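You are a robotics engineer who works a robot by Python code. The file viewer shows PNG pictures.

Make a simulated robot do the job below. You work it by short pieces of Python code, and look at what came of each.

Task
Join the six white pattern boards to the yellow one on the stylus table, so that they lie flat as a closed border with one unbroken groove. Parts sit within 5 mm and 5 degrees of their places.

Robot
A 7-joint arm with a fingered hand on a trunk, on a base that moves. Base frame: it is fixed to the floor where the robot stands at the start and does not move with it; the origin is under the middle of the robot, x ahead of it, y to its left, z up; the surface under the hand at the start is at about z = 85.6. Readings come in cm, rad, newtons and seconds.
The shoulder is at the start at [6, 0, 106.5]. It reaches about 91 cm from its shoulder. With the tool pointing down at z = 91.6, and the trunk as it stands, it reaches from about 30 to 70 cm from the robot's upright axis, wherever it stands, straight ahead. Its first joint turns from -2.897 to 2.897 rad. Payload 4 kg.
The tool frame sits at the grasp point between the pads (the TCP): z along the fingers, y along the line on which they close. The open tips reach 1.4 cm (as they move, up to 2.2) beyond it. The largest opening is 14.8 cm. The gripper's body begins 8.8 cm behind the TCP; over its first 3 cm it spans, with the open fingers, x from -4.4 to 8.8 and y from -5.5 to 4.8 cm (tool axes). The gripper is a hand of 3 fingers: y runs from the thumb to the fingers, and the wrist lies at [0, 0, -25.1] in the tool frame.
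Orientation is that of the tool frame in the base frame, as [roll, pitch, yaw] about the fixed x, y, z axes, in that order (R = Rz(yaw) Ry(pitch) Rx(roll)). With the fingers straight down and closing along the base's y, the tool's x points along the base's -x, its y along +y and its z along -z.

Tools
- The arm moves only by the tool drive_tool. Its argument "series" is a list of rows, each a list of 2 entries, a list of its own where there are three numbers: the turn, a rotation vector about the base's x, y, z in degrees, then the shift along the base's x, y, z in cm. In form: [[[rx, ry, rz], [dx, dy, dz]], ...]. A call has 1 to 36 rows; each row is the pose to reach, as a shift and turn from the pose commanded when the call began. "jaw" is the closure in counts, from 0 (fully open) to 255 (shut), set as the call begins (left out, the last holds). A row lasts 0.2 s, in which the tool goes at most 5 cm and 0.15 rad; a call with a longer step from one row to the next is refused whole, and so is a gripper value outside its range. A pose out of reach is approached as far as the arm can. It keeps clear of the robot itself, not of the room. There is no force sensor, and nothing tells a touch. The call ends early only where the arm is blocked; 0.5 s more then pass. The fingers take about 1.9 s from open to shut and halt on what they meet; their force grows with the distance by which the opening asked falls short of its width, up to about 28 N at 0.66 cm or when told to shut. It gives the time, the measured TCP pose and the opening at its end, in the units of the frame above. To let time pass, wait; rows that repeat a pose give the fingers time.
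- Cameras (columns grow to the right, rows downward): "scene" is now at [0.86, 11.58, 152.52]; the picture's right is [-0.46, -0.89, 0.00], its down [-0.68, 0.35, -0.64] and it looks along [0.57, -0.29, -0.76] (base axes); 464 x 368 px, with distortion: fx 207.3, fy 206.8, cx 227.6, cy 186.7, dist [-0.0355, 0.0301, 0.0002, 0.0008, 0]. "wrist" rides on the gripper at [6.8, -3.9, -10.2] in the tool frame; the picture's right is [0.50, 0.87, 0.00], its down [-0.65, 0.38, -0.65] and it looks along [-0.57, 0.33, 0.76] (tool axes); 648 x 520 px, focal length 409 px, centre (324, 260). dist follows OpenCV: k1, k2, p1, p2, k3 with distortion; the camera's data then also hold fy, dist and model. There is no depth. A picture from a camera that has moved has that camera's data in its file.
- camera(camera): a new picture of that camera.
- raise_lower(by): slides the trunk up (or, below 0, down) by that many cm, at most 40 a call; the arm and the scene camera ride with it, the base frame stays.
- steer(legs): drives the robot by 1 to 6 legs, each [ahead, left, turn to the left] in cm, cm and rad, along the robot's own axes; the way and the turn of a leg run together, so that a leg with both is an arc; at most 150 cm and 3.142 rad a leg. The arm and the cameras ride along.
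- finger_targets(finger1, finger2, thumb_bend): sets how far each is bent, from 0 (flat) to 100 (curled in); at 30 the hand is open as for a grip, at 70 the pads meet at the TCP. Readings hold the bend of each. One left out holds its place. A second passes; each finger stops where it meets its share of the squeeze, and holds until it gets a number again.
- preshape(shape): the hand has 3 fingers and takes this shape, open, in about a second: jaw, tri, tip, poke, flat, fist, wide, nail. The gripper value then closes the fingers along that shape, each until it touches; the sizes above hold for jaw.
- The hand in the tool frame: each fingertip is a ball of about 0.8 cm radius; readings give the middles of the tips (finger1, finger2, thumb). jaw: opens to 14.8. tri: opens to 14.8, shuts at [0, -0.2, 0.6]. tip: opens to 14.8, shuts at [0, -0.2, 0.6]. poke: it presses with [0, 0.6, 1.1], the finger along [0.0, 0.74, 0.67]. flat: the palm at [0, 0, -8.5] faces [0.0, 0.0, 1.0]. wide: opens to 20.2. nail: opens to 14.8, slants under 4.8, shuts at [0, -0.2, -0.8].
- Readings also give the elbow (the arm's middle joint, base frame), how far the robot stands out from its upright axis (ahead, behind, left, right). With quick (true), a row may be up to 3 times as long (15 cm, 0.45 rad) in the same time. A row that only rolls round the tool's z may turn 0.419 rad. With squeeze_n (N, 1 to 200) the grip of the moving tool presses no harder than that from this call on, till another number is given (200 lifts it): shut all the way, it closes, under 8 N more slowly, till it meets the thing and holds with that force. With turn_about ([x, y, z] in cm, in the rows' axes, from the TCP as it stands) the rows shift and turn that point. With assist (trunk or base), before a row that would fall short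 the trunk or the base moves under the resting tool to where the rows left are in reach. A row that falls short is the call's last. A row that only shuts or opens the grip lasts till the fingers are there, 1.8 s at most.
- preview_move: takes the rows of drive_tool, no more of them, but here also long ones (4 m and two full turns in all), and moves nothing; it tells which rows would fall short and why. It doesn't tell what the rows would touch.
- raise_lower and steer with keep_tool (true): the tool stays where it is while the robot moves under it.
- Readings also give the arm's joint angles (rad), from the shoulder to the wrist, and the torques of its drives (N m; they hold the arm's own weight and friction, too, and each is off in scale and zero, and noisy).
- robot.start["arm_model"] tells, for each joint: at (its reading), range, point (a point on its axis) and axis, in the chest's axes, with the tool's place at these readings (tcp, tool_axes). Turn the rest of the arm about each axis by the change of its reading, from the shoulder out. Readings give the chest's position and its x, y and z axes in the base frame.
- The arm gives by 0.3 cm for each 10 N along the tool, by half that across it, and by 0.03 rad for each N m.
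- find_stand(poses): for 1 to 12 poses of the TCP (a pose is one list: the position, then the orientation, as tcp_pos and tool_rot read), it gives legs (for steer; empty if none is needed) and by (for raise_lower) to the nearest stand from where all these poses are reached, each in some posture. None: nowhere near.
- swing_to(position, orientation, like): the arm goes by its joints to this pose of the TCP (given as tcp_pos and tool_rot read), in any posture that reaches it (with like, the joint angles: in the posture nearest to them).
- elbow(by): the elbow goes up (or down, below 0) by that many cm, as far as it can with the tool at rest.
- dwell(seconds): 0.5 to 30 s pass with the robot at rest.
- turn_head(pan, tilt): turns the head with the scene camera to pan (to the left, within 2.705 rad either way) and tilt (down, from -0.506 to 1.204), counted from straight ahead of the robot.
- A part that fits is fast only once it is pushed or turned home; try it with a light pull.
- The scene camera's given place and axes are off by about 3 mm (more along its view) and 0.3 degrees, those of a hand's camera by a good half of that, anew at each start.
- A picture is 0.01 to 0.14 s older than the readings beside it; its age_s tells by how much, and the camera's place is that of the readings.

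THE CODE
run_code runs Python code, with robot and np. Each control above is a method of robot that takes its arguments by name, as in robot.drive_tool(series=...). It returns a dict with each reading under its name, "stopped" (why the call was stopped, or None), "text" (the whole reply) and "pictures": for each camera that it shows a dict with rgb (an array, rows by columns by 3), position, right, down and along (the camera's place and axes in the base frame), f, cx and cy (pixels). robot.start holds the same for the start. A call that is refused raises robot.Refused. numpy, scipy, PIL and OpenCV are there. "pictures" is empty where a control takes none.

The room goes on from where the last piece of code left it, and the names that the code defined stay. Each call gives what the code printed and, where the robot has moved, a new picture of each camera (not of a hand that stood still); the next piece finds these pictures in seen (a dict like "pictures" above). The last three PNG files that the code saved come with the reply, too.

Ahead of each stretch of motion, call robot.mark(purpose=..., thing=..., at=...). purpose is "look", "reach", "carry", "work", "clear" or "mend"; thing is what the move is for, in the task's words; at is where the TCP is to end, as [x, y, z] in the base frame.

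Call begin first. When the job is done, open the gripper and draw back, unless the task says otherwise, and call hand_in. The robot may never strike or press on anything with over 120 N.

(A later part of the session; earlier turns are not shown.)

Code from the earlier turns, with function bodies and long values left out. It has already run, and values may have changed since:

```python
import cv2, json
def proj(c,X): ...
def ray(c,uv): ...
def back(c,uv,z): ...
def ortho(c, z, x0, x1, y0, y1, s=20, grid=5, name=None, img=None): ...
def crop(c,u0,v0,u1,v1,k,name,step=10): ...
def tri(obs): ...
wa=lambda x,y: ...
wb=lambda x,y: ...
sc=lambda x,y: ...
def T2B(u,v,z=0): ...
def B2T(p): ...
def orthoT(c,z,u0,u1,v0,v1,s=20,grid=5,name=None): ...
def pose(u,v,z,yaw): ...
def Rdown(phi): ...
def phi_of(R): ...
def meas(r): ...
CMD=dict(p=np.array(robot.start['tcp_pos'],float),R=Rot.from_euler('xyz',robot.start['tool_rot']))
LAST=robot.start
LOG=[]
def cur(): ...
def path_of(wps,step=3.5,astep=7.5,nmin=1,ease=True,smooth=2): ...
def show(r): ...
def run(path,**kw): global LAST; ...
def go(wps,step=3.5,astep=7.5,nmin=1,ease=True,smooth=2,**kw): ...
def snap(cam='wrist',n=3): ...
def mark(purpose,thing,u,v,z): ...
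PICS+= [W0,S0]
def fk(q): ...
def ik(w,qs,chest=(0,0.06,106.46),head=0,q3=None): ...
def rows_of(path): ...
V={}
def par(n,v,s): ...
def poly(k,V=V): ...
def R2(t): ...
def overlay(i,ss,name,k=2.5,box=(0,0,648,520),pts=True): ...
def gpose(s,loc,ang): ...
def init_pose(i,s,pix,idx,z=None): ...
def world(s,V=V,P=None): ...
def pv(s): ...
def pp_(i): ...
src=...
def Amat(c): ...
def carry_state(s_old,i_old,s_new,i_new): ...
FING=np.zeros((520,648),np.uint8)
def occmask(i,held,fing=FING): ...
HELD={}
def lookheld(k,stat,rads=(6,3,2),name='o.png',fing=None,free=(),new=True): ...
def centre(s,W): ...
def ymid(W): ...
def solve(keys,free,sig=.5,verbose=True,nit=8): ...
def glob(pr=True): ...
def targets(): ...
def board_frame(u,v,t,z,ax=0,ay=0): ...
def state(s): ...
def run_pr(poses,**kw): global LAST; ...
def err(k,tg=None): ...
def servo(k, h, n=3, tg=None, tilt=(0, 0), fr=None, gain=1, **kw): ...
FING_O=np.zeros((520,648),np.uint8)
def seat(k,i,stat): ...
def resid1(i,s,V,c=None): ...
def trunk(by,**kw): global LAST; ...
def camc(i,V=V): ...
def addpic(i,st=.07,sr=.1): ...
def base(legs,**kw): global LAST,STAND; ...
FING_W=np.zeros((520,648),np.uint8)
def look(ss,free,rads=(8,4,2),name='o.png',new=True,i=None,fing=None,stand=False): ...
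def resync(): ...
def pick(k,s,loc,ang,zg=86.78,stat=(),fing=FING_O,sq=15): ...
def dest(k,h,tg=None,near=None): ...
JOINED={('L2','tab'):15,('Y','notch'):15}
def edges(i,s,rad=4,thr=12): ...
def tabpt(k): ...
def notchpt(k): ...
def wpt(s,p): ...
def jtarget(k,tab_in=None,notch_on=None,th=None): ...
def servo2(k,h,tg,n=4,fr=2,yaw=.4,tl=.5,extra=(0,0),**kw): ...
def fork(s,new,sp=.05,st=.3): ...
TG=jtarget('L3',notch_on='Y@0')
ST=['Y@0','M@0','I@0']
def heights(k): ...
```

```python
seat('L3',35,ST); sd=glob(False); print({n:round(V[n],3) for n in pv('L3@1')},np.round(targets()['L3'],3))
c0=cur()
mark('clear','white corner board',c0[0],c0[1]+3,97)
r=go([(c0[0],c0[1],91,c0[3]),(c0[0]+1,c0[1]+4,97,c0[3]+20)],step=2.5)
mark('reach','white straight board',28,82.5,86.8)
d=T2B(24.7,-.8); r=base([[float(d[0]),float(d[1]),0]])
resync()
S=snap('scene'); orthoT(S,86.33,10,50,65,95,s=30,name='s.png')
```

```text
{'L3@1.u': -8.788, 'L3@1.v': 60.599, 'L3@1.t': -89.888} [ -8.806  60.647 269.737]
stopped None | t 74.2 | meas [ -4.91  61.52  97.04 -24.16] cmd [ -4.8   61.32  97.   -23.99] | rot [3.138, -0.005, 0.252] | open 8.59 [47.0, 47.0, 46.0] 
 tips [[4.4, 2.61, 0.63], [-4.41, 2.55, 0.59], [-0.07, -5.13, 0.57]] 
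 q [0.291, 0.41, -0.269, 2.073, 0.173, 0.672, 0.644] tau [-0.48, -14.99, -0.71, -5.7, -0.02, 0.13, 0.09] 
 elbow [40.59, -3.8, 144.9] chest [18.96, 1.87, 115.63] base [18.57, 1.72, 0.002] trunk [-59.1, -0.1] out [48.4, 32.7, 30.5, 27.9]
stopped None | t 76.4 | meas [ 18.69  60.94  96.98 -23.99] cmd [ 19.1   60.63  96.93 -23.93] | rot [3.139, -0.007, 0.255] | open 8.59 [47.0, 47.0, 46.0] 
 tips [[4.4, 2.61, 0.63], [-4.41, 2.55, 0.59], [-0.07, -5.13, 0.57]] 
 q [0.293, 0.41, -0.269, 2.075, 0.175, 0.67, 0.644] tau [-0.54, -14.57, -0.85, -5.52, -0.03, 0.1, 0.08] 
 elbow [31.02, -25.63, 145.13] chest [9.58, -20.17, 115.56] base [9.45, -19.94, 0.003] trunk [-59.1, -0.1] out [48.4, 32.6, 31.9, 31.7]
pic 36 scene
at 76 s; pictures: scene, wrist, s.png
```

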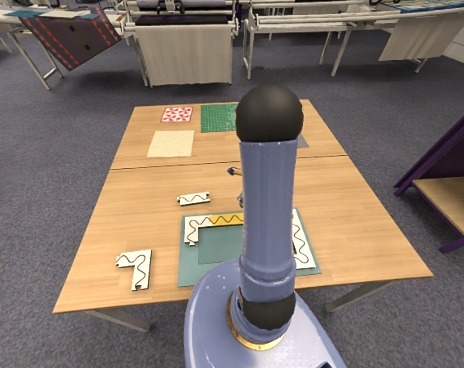

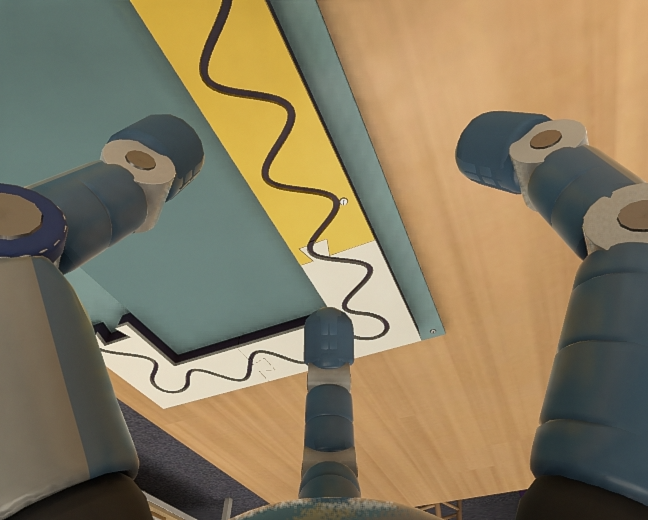

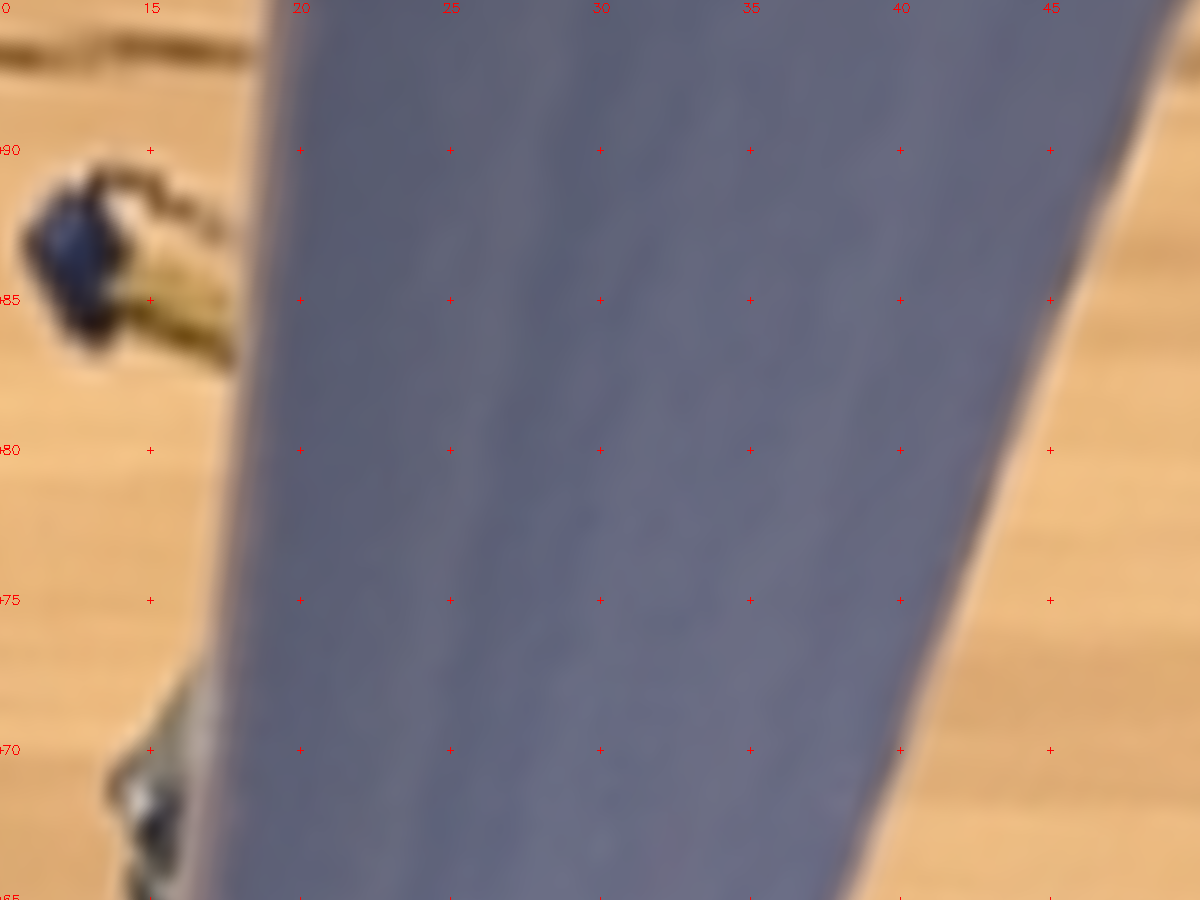

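```python
look(['Y@0','M@0','L2@1c','L4@1'],[],fing=FING_O,stand=True,rads=(8,4,2),name=None)
pth=path_of([(26.3,81.3,94,42)],step=3)
t=robot.preview_move(series=rows_of(np.vstack([pth,[28.1,83,86.8,42]])))['text']; print(len(pth),t)
if t.startswith('every'):
    r=run(pth,jaw=62)
    c=snap(); i=len(PICS)-1; addpic(i); orthoT(camc(i),86.33,18,42,72,92,s=50,name='w.png')
```

```text
pic 37 wrist
37:Y@0:187/0.15 37:M@0:124/0.19 37:L2@1c:100/0.16 37:L4@1:119/0.05
p37t0=0.00 p37t1=0.00 p37t2=0.10 p37r0=-0.11 p37r1=0.00 p37r2=-0.00 cs2_0=0.11 cs2_1=0.07 cs2_2=-0.01
11 every row is in reach
fingertips at the last pose, as now bent (base frame): [[70.3, -52.5, 86.3], [68.8, -61.2, 86.2], [61.9, -55.6, 86.3]]
stopped None | t 79.2 | meas [26.42 81.26 94.14 41.96] cmd [26.3 81.3 94.  42. ] | rot [3.139, -0.007, 1.406] | open 10.99 [40.0, 40.0, 41.0] 
 tips [[5.44, 3.21, 0.56], [-5.47, 3.27, 0.59], [0.03, -6.36, 0.62]] 
 q [0.609, 1.014, 0.016, 1.018, -0.009, 1.11, -0.426] tau [-0.23, -25.26, -0.12, -6.85, 0.03, 0.02, 0.09] 
 elbow [40.68, -37.13, 130.32] chest [9.57, -20.14, 115.56] base [9.46, -19.91, 0.003] trunk [-59.1, -0.1] out [62.5, 32.6, 31.9, 42.4]
pic 38 wrist
at 79 s; pictures: scene, wrist, w.png
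```

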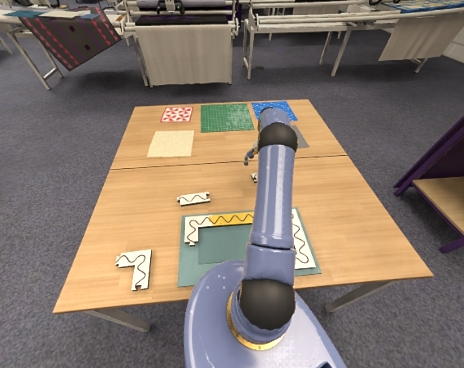

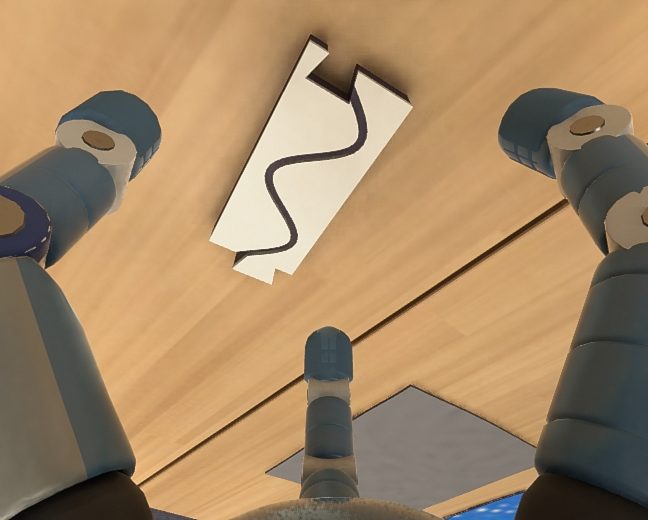

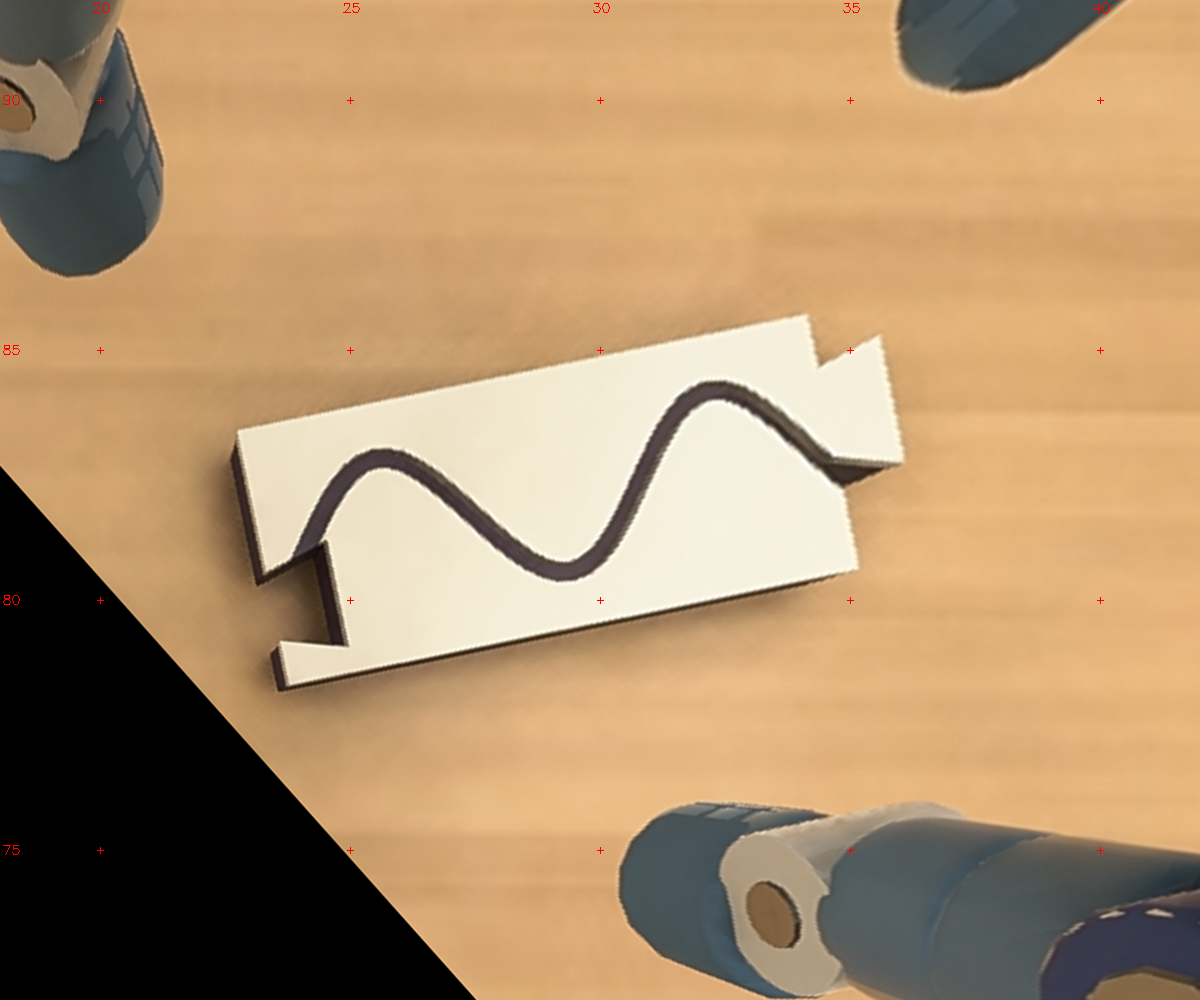

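```python
for n,x,s_ in [('S2@0.u',23.75,1),('S2@0.v',78.28,1),('S2@0.t',11.6,5),('S2.a',11.66,.3),('S2.nc',1.6,.1),('S2.ne',2.22,.1),('S2.tc',3.2,.1),('S2.te',2.6,.1)]: par(n,x,s_)
look(['S2@0'],['S2@0','S2'],new=False,i=38,fing=FING_W,rads=(5,3,2),name=None)
FING_S=np.zeros((520,648),np.uint8)
for pl in ([(0,180),(70,183),(125,160),(130,135),(175,120),(215,125),(240,155),(232,190),(180,245),(100,280),(122,325),(150,470),(156,520),(0,520)],
           [(648,180),(595,180),(560,150),(555,120),(450,116),(420,150),(425,192),(490,220),(560,266),(540,320),(520,470),(513,520),(648,520)],
           [(298,320),(312,300),(346,300),(360,320),(366,495),(430,510),(430,520),(228,520),(228,510),(294,495)]): cv2.fillPoly(FING_S,[np.array(pl,np.int32)],1)
FING_L=FING; FING=FING_S
ok=pick('S2','S2@0',(V['S2.a']/2+.1,3.65),30,zg=86.82,fing=FING_W)
```

```text
38:S2@0:272/0.05
S2@0.u=23.78 S2@0.v=78.29 S2@0.t=11.53 S2.a=11.60 S2.b=0.00 S2.tc=3.19 S2.te=2.58 S2.nc=1.60 S2.ne=2.20 p38t0=0.00 p38t1=0.00 p38t2=-0.04 p38r0=-0.00 p38r1=-0.01 p38r2=0.00
stopped None | t 80.7 | meas [28.86 83.04 88.96 41.33] cmd [28.83 83.05 88.8  41.53] | rot [-3.141, -0.009, 1.395] | open 10.99 [40.0, 40.0, 41.0] 
 tips [[5.44, 3.21, 0.56], [-5.47, 3.27, 0.59], [0.03, -6.36, 0.62]] 
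 q [0.641, 1.187, 0.014, 0.834, -0.005, 1.124, -0.452] tau [-0.32, -26.42, 0.0, -7.05, 0.01, 0.06, 0.06] 
 elbow [41.54, -39.22, 124.75] chest [9.57, -20.14, 115.56] base [9.46, -19.91, 0.003] trunk [-59.1, -0.1] out [63.1, 32.6, 31.9, 45.3]
pic 39 wrist
39:S2@0:331/0.08
S2@0.u=23.69 S2@0.v=78.50 S2@0.t=11.52 p39t0=-0.00 p39t1=0.00 p39t2=0.03 p39r0=-0.03 p39r1=-0.05 p39r2=-0.00
stopped None | t 81.9 | meas [28.6  83.21 86.74 41.33] cmd [28.72 83.26 86.82 41.53] | rot [-3.141, -0.008, 1.395] | open 10.99 [40.0, 40.0, 41.0] 
 tips [[5.44, 3.21, 0.56], [-5.47, 3.27, 0.59], [0.03, -6.36, 0.62]] 
 q [0.635, 1.232, 0.014, 0.808, -0.005, 1.105, -0.449] tau [0.05, -26.34, 0.05, -6.91, 0.03, 0.04, -0.04] 
 elbow [42.15, -39.2, 123.27] chest [9.56, -20.14, 115.56] base [9.46, -19.91, 0.003] trunk [-59.1, -0.1] out [63.4, 32.6, 31.9, 45.3]
stopped None | t 84.4 | meas [28.61 83.22 86.73 41.33] cmd [28.72 83.26 86.82 41.53] | rot [3.14, -0.008, 1.395] | open 6.87 [52.0, 54.0, 49.0] 
 tips [[3.49, 2.0, 0.63], [-3.11, 1.85, 0.73], [0.04, -4.72, 0.63]] 
 q [0.635, 1.232, 0.014, 0.808, -0.005, 1.103, -0.449] tau [-0.07, -26.56, -0.04, -6.85, 0.04, 0.09, 0.02] 
 elbow [42.17, -39.68, 123.45] chest [9.56, -20.14, 115.56] base [9.46, -19.91, 0.003] trunk [-59.1, -0.1] out [62.9, 32.6, 31.9, 44.3]
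pic 40 wrist
40:S2@h40:263/0.07
S2@h40.u=23.77(0.07) S2@h40.v=78.21(0.07) S2@h40.t=11.45(0.10) S2@h40.z=86.30(0.07) S2@h40.ax=0.05(0.11) S2@h40.ay=-0.16(0.15) p40t0=0.00(0.07) p40t1=-0.00(0.07) p40t2=0.00(0.07) p40r0=-0.00(0.10) p40r1=-0.00(0.10) p40r2=0.00(0.10)
at 84 s; pictures: scene, wrist, o.png
```

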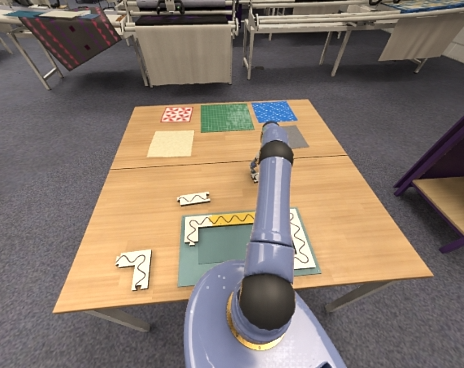

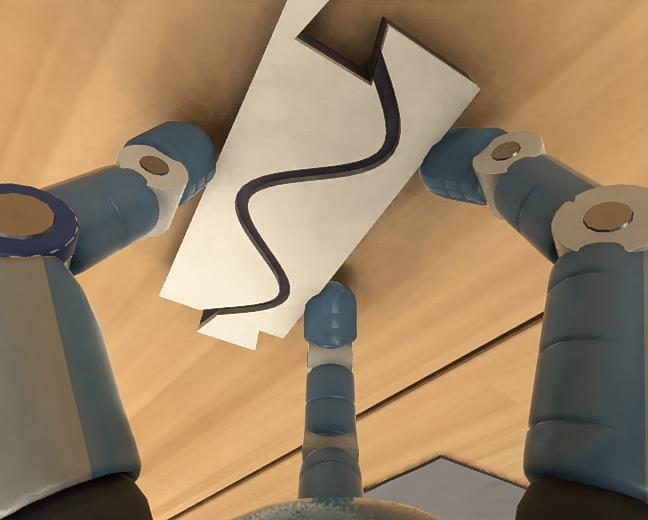

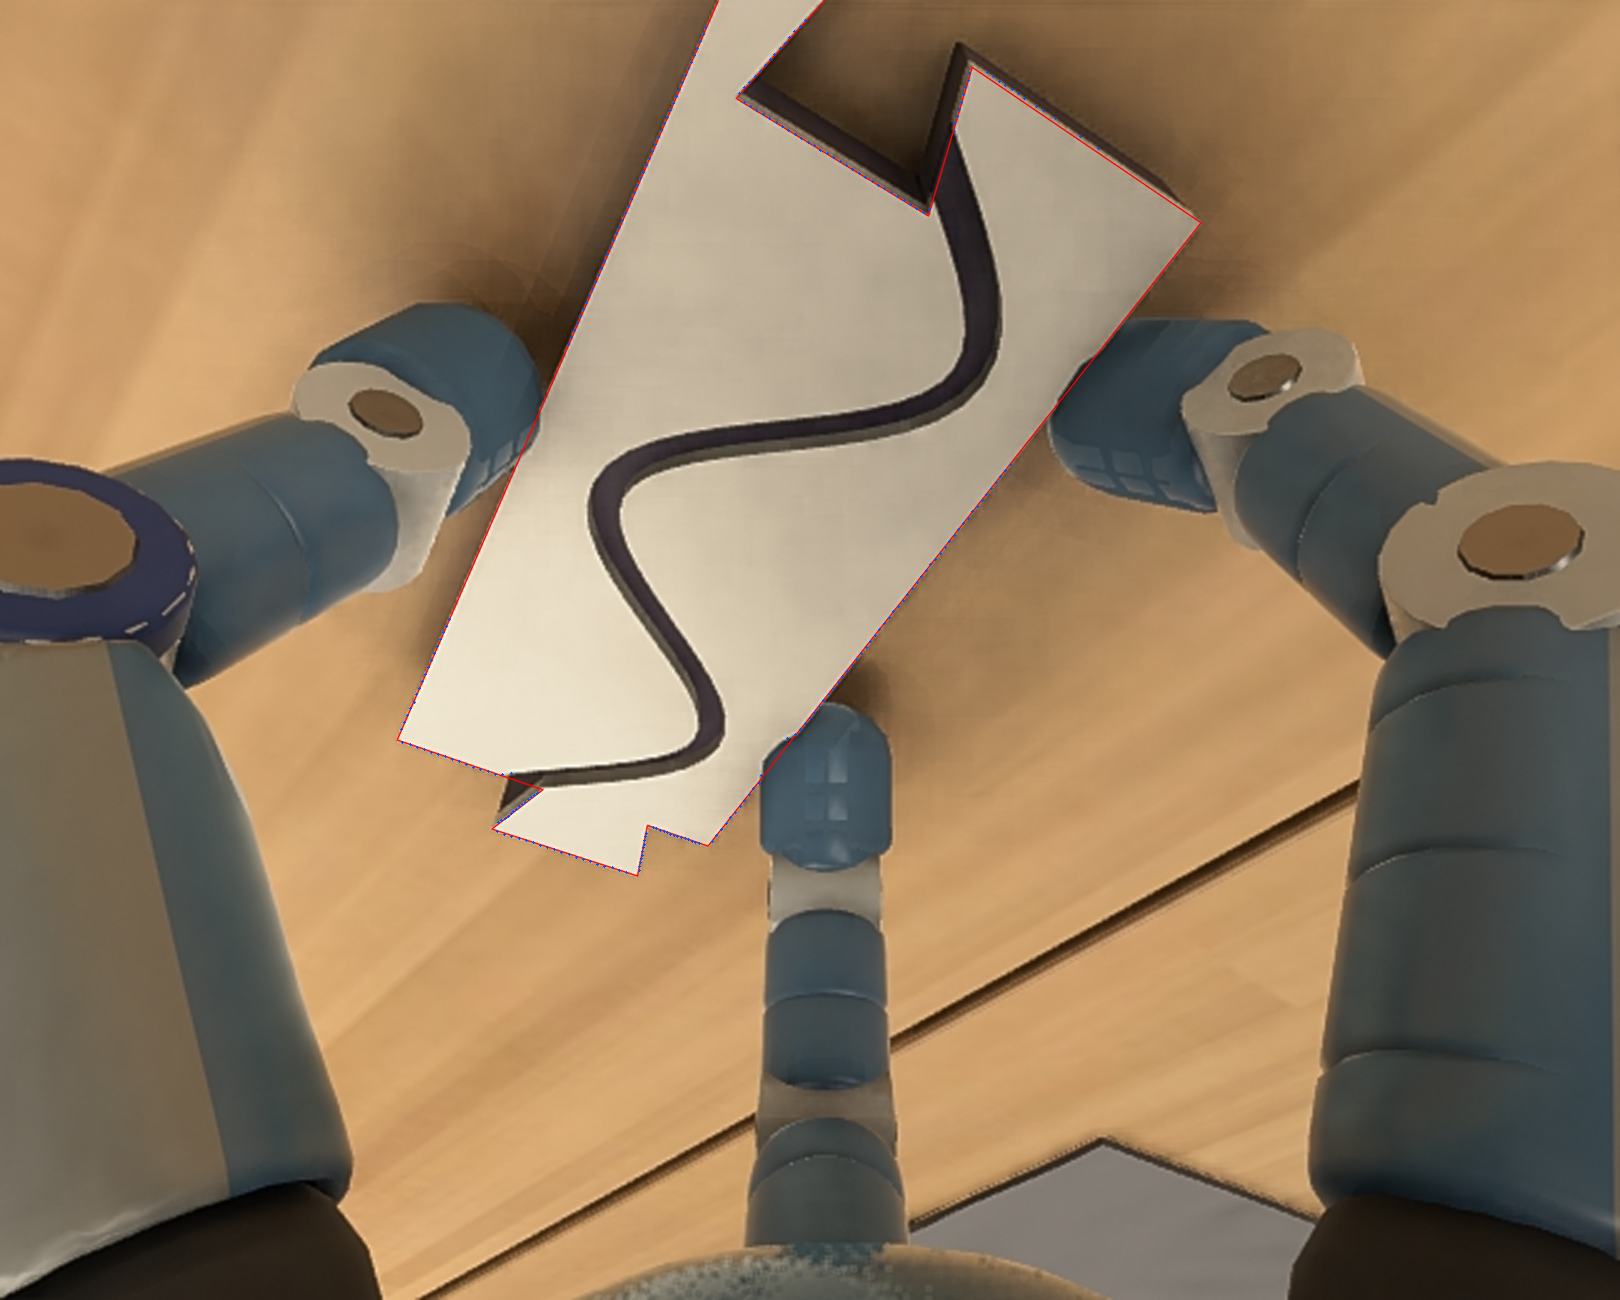

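```python
exec(src.replace('def edges','def _edges').replace('col[2]>140 and col[0]>165 and col[2]>.72*col[0]','col[2]>115 and col[0]>140 and col[2]>.74*col[0] and col[0]>col[2]'))
FING_S=np.zeros((520,648),np.uint8)
for pl in ([(0,180),(45,183),(113,155),(120,138),(165,117),(200,122),(222,150),(215,185),(172,240),(82,275),(112,340),(145,470),(156,520),(0,520)],
           [(648,180),(595,180),(548,158),(545,128),(450,123),(413,160),(420,197),(490,222),(553,266),(538,320),(519,470),(513,520),(648,520)],
           [(300,303),(318,277),(346,277),(361,300),(366,495),(430,510),(430,520),(228,520),(228,510),(294,495)]): cv2.fillPoly(FING_S,[np.array(pl,np.int32)],1)
FING=FING_S
lookheld('S2',[],rads=(3,2),new=False,name=None)
sd=glob()
TG=jtarget('S2',tab_in='L4@1'); print(np.round(TG,3),np.round(targets()['S2'],3))
D=dest('S2',2.5,TG); c0=cur(); print(D); dm=meas(LAST)-cur()
mark('carry','white straight board',D[0],D[1],87.4)
r=go([(c0[0],c0[1],89.5,c0[3]),(c0[0]+1.5,c0[1]-7,93.5,c0[3]-4)],step=2.5)
sh=B2T(np.array(LAST['chest position'])+[6,0,0]); d=T2B(0-sh[0],9.5-sh[1]); print(sh,d)
r=base([[float(d[0]),float(d[1]),0]]); resync()
D=(D[0]+dm[0],D[1]+dm[1],D[2]+dm[2],D[3])
pth=path_of([(D[0],D[1]+2.5,92.5,D[3]),D],step=2.8)
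t=robot.preview_move(series=rows_of(pth))['text']; print(len(pth),t)
```

```text
40:S2@h40:307/0.10
S2@h40.u=23.77(0.07) S2@h40.v=78.20(0.07) S2@h40.t=11.46(0.10) S2@h40.z=86.30(0.07) S2@h40.ax=0.03(0.11) S2@h40.ay=-0.24(0.15) p40t0=0.00(0.07) p40t1=-0.00(0.07) p40t2=0.00(0.07) p40r0=-0.00(0.10) p40r1=-0.00(0.10) p40r2=0.00(0.10)
ct0=-0.12(0.03) cr0=-0.20 ct1=-0.16(0.07) cr1=-0.19(0.04) ct2=-0.05(0.08) cr2=0.17(0.04) zW=86.34(0.10) zY=86.93(0.10) zM=85.48(0.10) zI=85.73(0.10) w=5.18 d=1.32 nd=1.33 fl=0.79 bias=0.22 Y@0.u=27.20 Y@0.v=60.48 Y@0.t=179.73(0.04) Y.a=24.92 Y.b=0.00(0.50) Y.tc=1.99 Y.te=2.78 Y.nc=3.67 Y.ne=1.99(0.04) L3.a=11.33 L3.b=11.04 L3.tc=2.89 L3.te=1.98 L3.nc=2.00 L3.ne=2.92 L1.a=11.06 L1.b=13.77(0.03) L1.tc=2.60(0.06) L1.te=3.29(0.11) L1.nc=3.16(0.05) L1.ne=2.45(0.09) S1.a=13.23 S1.b=0.00(0.50) S1.tc=1.59 S1.te=2.09(0.03) S1.nc=2.59 S1.ne=3.40 S2.a=11.62 S2.b=0.00(0.50) S2.tc=3.19 S2.te=2.58 S2.nc=1.60 S2.ne=2.21 L4.a=11.34 L4.b=11.05 L4.tc=2.19 L4.te=1.78 L4.nc=3.19 L4.ne=2.73 L2.a=11.05 L2.b=13.74 L2.tc=3.69 L2.te=1.88 L2.nc=2.19 L2.ne=1.93 M@0.u=-10.83(0.03) M@0.v=33.64(0.03) M@0.t=-0.27(0.04) M.a=50.89(0.03) M.b=28.89 I@0.u=-3.68 I@0.v=40.71 I@0.t=-0.27(0.04) I.a=36.64(0.03) I.b=14.67 gb=-0.45(0.05) cs1_0=-0.00(0.04) cs1_1=-0.01(0.04) cs1_2=0.02(0.05) cs2_0=0.10(0.08) cs2_1=0.07(0.11) cs2_2=0.01(0.10)
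[15.416 35.487 -0.27 ] [15.431 35.385 -0.27 ]
(np.float64(21.314633803024734), np.float64(39.426827867366036), np.float64(89.94198411232806), np.float64(29.785276048972207))
stopped None | t 86.3 | meas [30.19 76.2  93.56 37.55] cmd [30.22 76.26 93.5  37.53] | rot [3.135, -0.002, 1.329] | open 2.56 [63.0, 67.0, 61.0] 
 tips [[1.77, 1.12, 0.66], [-1.22, 0.66, 0.52], [-0.05, -2.38, 0.65]] 
 q [0.686, 0.88, 0.0, 1.299, 0.009, 0.958, -0.447] tau [-0.65, -22.44, -0.13, -6.94, -0.01, 0.16, 0.08] 
 elbow [37.62, -37.85, 134.13] chest [9.57, -20.15, 115.56] base [9.46, -19.91, 0.003] trunk [-59.1, -0.1] out [55.7, 32.6, 31.9, 41.7]
[13.07964316 21.84880626] [-6.72496975 16.68367055  0.        ]
stopped None | t 88.6 | meas [17.58 63.81 93.61 37.55] cmd [17.52 63.9  93.47 37.36] | rot [3.139, -0.001, 1.329] | open 0.0 [70.0, 71.0, 70.0] 
 tips [[0.54, 0.32, 0.71], [-0.51, 0.3, 0.59], [0.02, -0.68, 0.58]] 
 q [0.686, 0.881, 0.0, 1.295, 0.007, 0.962, -0.445] tau [-0.03, -23.11, -0.12, -6.57, 0.01, 0.0, 0.0] 
 elbow [30.38, -21.56, 134.11] chest [2.8, -3.66, 115.53] base [2.87, -3.53, -0.0] trunk [-59.1, -0.1] out [55.7, 31.3, 30.7, 41.6]
12 every row is in reach
fingertips at the last pose, as now bent (base frame): [[29.5, -33.6, 89.2], [29.1, -34.6, 89.3], [28.3, -33.7, 89.3]]
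at 89 s; pictures: scene, wrist
```

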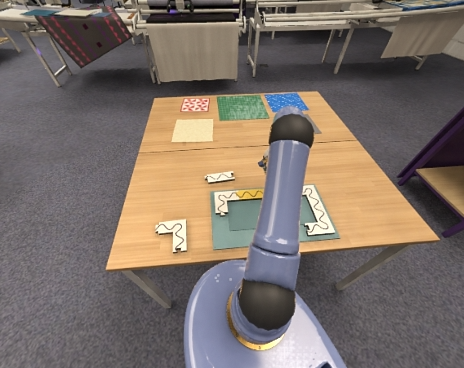

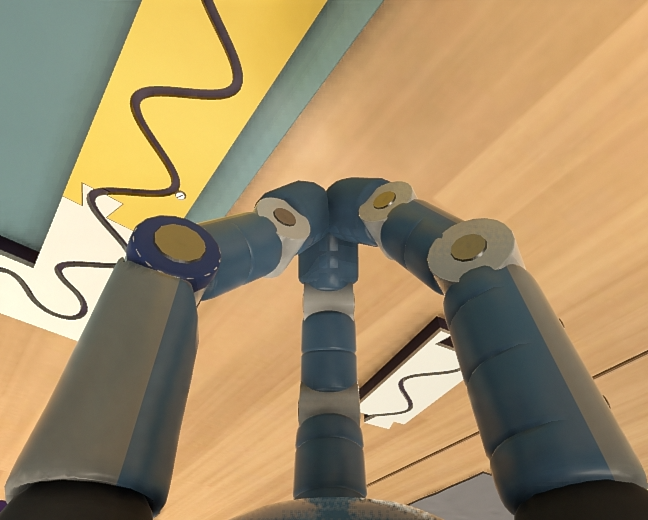

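```python
c=snap(); i=len(PICS)-1; addpic(i)
orthoT(camc(i),86.33,15,45,68,95,s=45,name='w.png'); crop(c,340,295,480,440,8,'a.png')
print(LOG[-2][1]['text']); print(LOG[-1][1]['text'])
```

```text
pic 41 wrist
clock: 84.4
tcp_pos: [67.04, -57.0, 86.73]
tool_rot: [3.14, -0.008, 1.395]
opening: 6.87
shape: jaw
bend: [52.0, 54.0, 49.0]
fingertips: [[3.49, 2.0, 0.63], [-3.11, 1.85, 0.73], [0.04, -4.72, 0.63]]
joint angles: [0.635, 1.232, 0.014, 0.808, -0.005, 1.103, -0.449]
joint torques: [-0.07, -26.56, -0.04, -6.85, 0.04, 0.09, 0.02]
elbow: [42.17, -39.68, 123.45]
joints allow a turn about the tool's z of: [3.665, -2.793]
trunk travel left (down, up): [-59.1, -0.1]
robot x, y, heading: [9.46, -19.91, 0.003]
stands out: [62.9, 32.6, 31.9, 44.3]
chest position: [9.56, -20.14, 115.56]
chest axes: [[1.0, 0.0046, -0.0001], [-0.0046, 1.0, 0.0001], [0.0001, -0.0001, 1.0]]
head pan, tilt: [-0.473, 0.871]
clock: 86.3
tcp_pos: [59.93, -55.91, 93.56]
tool_rot: [3.135, -0.002, 1.329]
opening: 2.56
shape: jaw
bend: [63.0, 67.0, 61.0]
fingertips: [[1.77, 1.12, 0.66], [-1.22, 0.66, 0.52], [-0.05, -2.38, 0.65]]
joint angles: [0.686, 0.88, 0.0, 1.299, 0.009, 0.958, -0.447]
joint torques: [-0.65, -22.44, -0.13, -6.94, -0.01, 0.16, 0.08]
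elbow: [37.62, -37.85, 134.13]
joints allow a turn about the tool's z of: [4.014, -2.967]
trunk travel left (down, up): [-59.1, -0.1]
robot x, y, heading: [9.46, -19.91, 0.003]
stands out: [55.7, 32.6, 31.9, 41.7]
chest position: [9.57, -20.15, 115.56]
chest axes: [[1.0, 0.0046, -0.0002], [-0.0046, 1.0, 0.0001], [0.0002, -0.0001, 1.0]]
head pan, tilt: [-0.473, 0.871]
at 89 s; pictures: w.png, a.png
```

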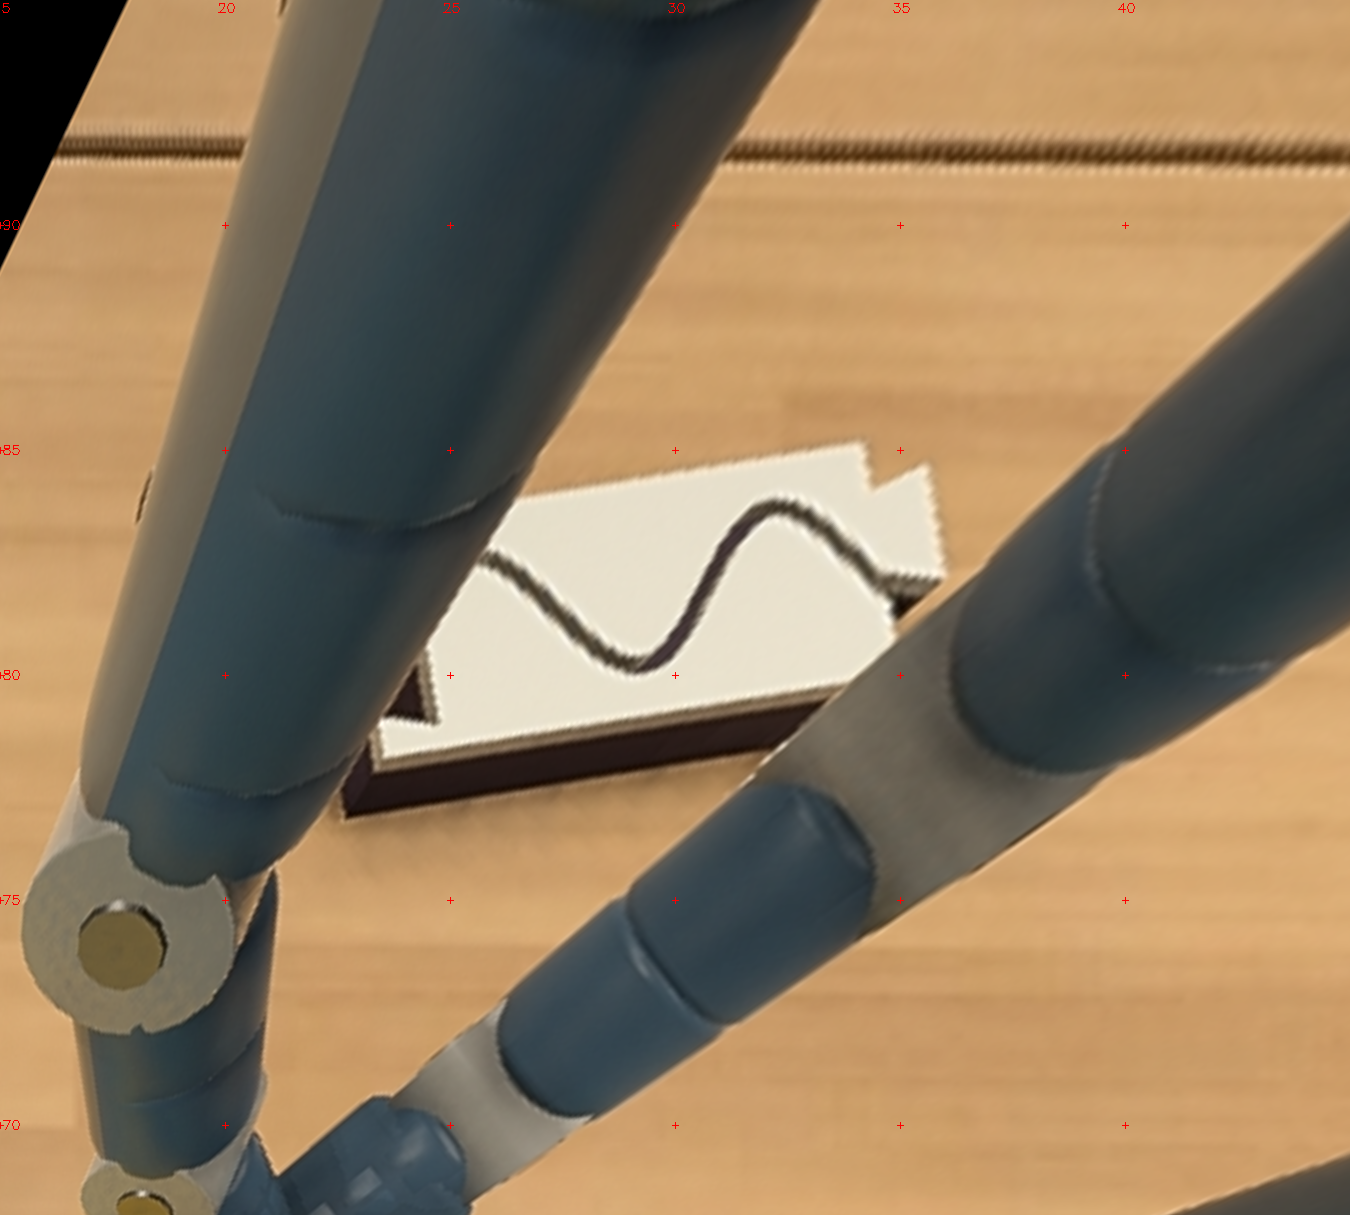

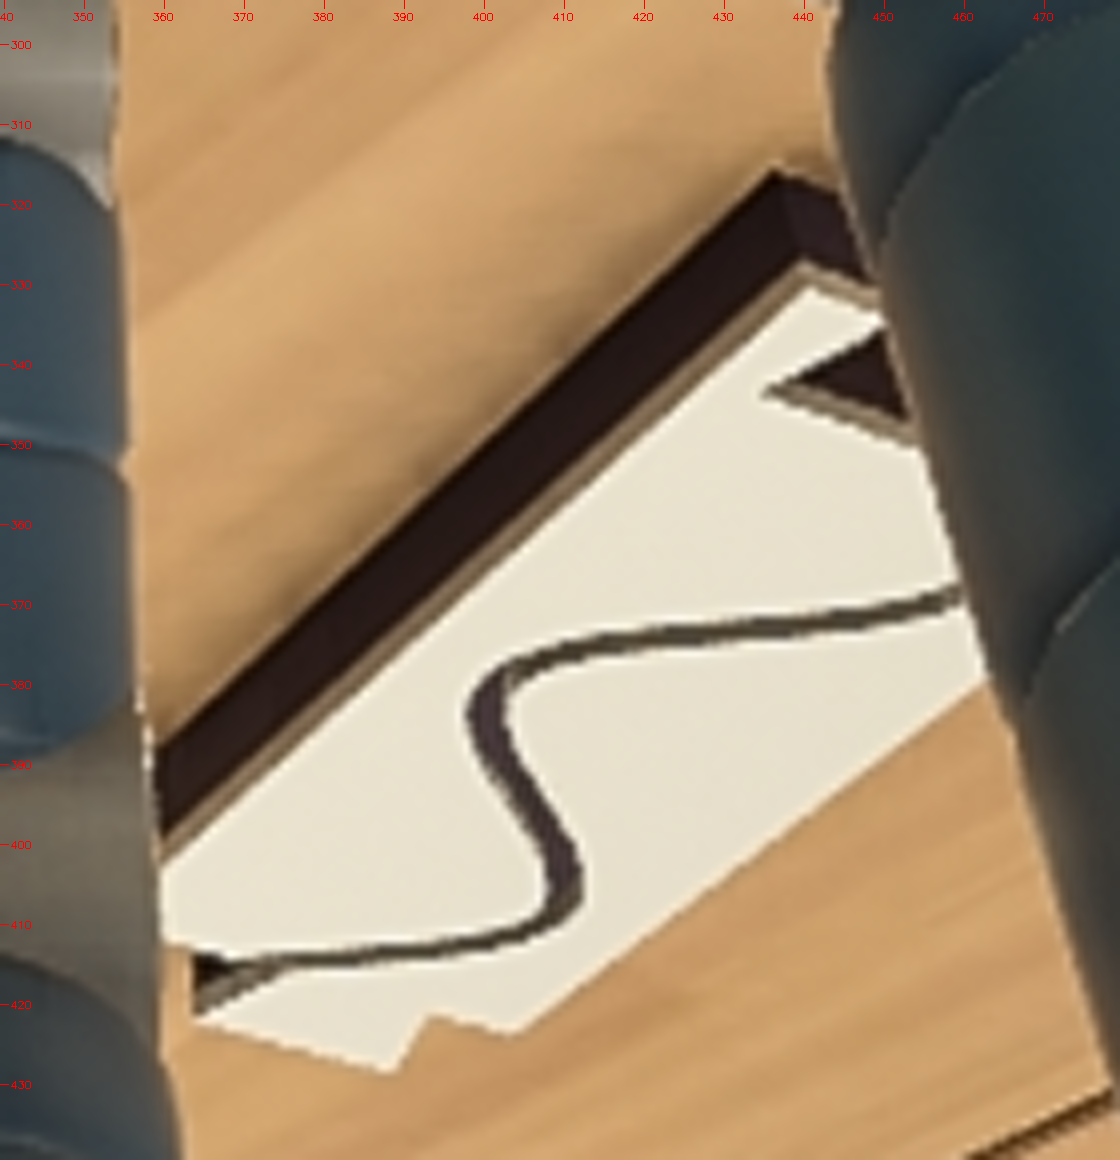

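```python
FING=FING_L
init_pose(41,'S2@0b',[(441,330.5),(388.5,428.5),(405,424),(434.5,343.5)],[0,4,6,10])
look(['S2@0b','Y@0','M@0','L2@1c'],['S2@0b'],new=False,i=41,rads=(5,3,2),name=None,stand=True)
u,v,ph=gpose('L1@0',(3.17,3.17),45); print(u,v,ph)
pth=path_of([(u+3,v+2,95,ph-12),(u,v,93,ph)],step=3.2,astep=7.7)
t=robot.preview_move(series=rows_of(np.vstack([pth,[u,v,86.6,ph]])))['text']; print(len(pth),t)
if t.startswith('every'):
    mark('reach','white corner board',u,v,86.8)
    r=run(pth,jaw=95)
    fork('L1@0','L1@0b',1,5); look(['L1@0b'],['L1@0b','L1'],fing=FING_O)
```

```text
S2@0b [23.51469113 78.17622425] 9.438776820901364 0.06920804198108499
41:S2@0b:128/0.06 41:Y@0:151/0.06 41:M@0:87/0.09 41:L2@1c:59/0.07
S2@0b.u=23.61 S2@0b.v=78.28 S2@0b.t=9.42 p41t0=-0.00 p41t1=-0.00 p41t2=0.00 p41r0=-0.03 p41r1=-0.07 p41r2=0.01 cs3_0=-0.03 cs3_1=-0.14 cs3_2=0.08
-24.506973320087152 44.40286786809901 227.6234977337191
27 every row is in reach
fingertips at the last pose, as now bent (base frame): [[50.0, 6.1, 86.0], [50.1, 7.2, 86.1], [51.0, 6.7, 86.0]]
stopped None | t 94.5 | meas [ -24.35   44.34   93.11 -132.11] cmd [-24.51  44.4   93.   227.62] | rot [3.137, -0.004, -1.632] | open 9.23 [45.0, 45.0, 45.0] 
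 tips [[4.75, 2.74, 0.66], [-4.69, 2.75, 0.57], [-0.07, -5.44, 0.63]] 
 q [0.365, 0.707, 0.773, 1.96, -0.709, 0.775, -2.253] tau [0.3, -16.9, 2.34, -4.52, 0.05, -0.02, -0.04] 
 elbow [31.79, -9.51, 139.54] chest [2.82, -3.6, 115.6] base [2.88, -3.56, -0.0] trunk [-59.1, -0.1] out [55.6, 31.3, 30.8, 30.5]
pic 42 wrist
42:L1@0b:347/0.05
L1@0b.u=-21.55 L1@0b.v=47.56 L1@0b.t=182.65 L1.a=11.02 L1.b=13.71 L1.tc=2.60 L1.te=3.26 L1.nc=3.10 L1.ne=2.52 p42t0=0.00 p42t1=-0.00 p42t2=-0.03 p42r0=-0.02 p42r1=0.01 p42r2=-0.00
at 94 s; pictures: scene, wrist, o.png
```

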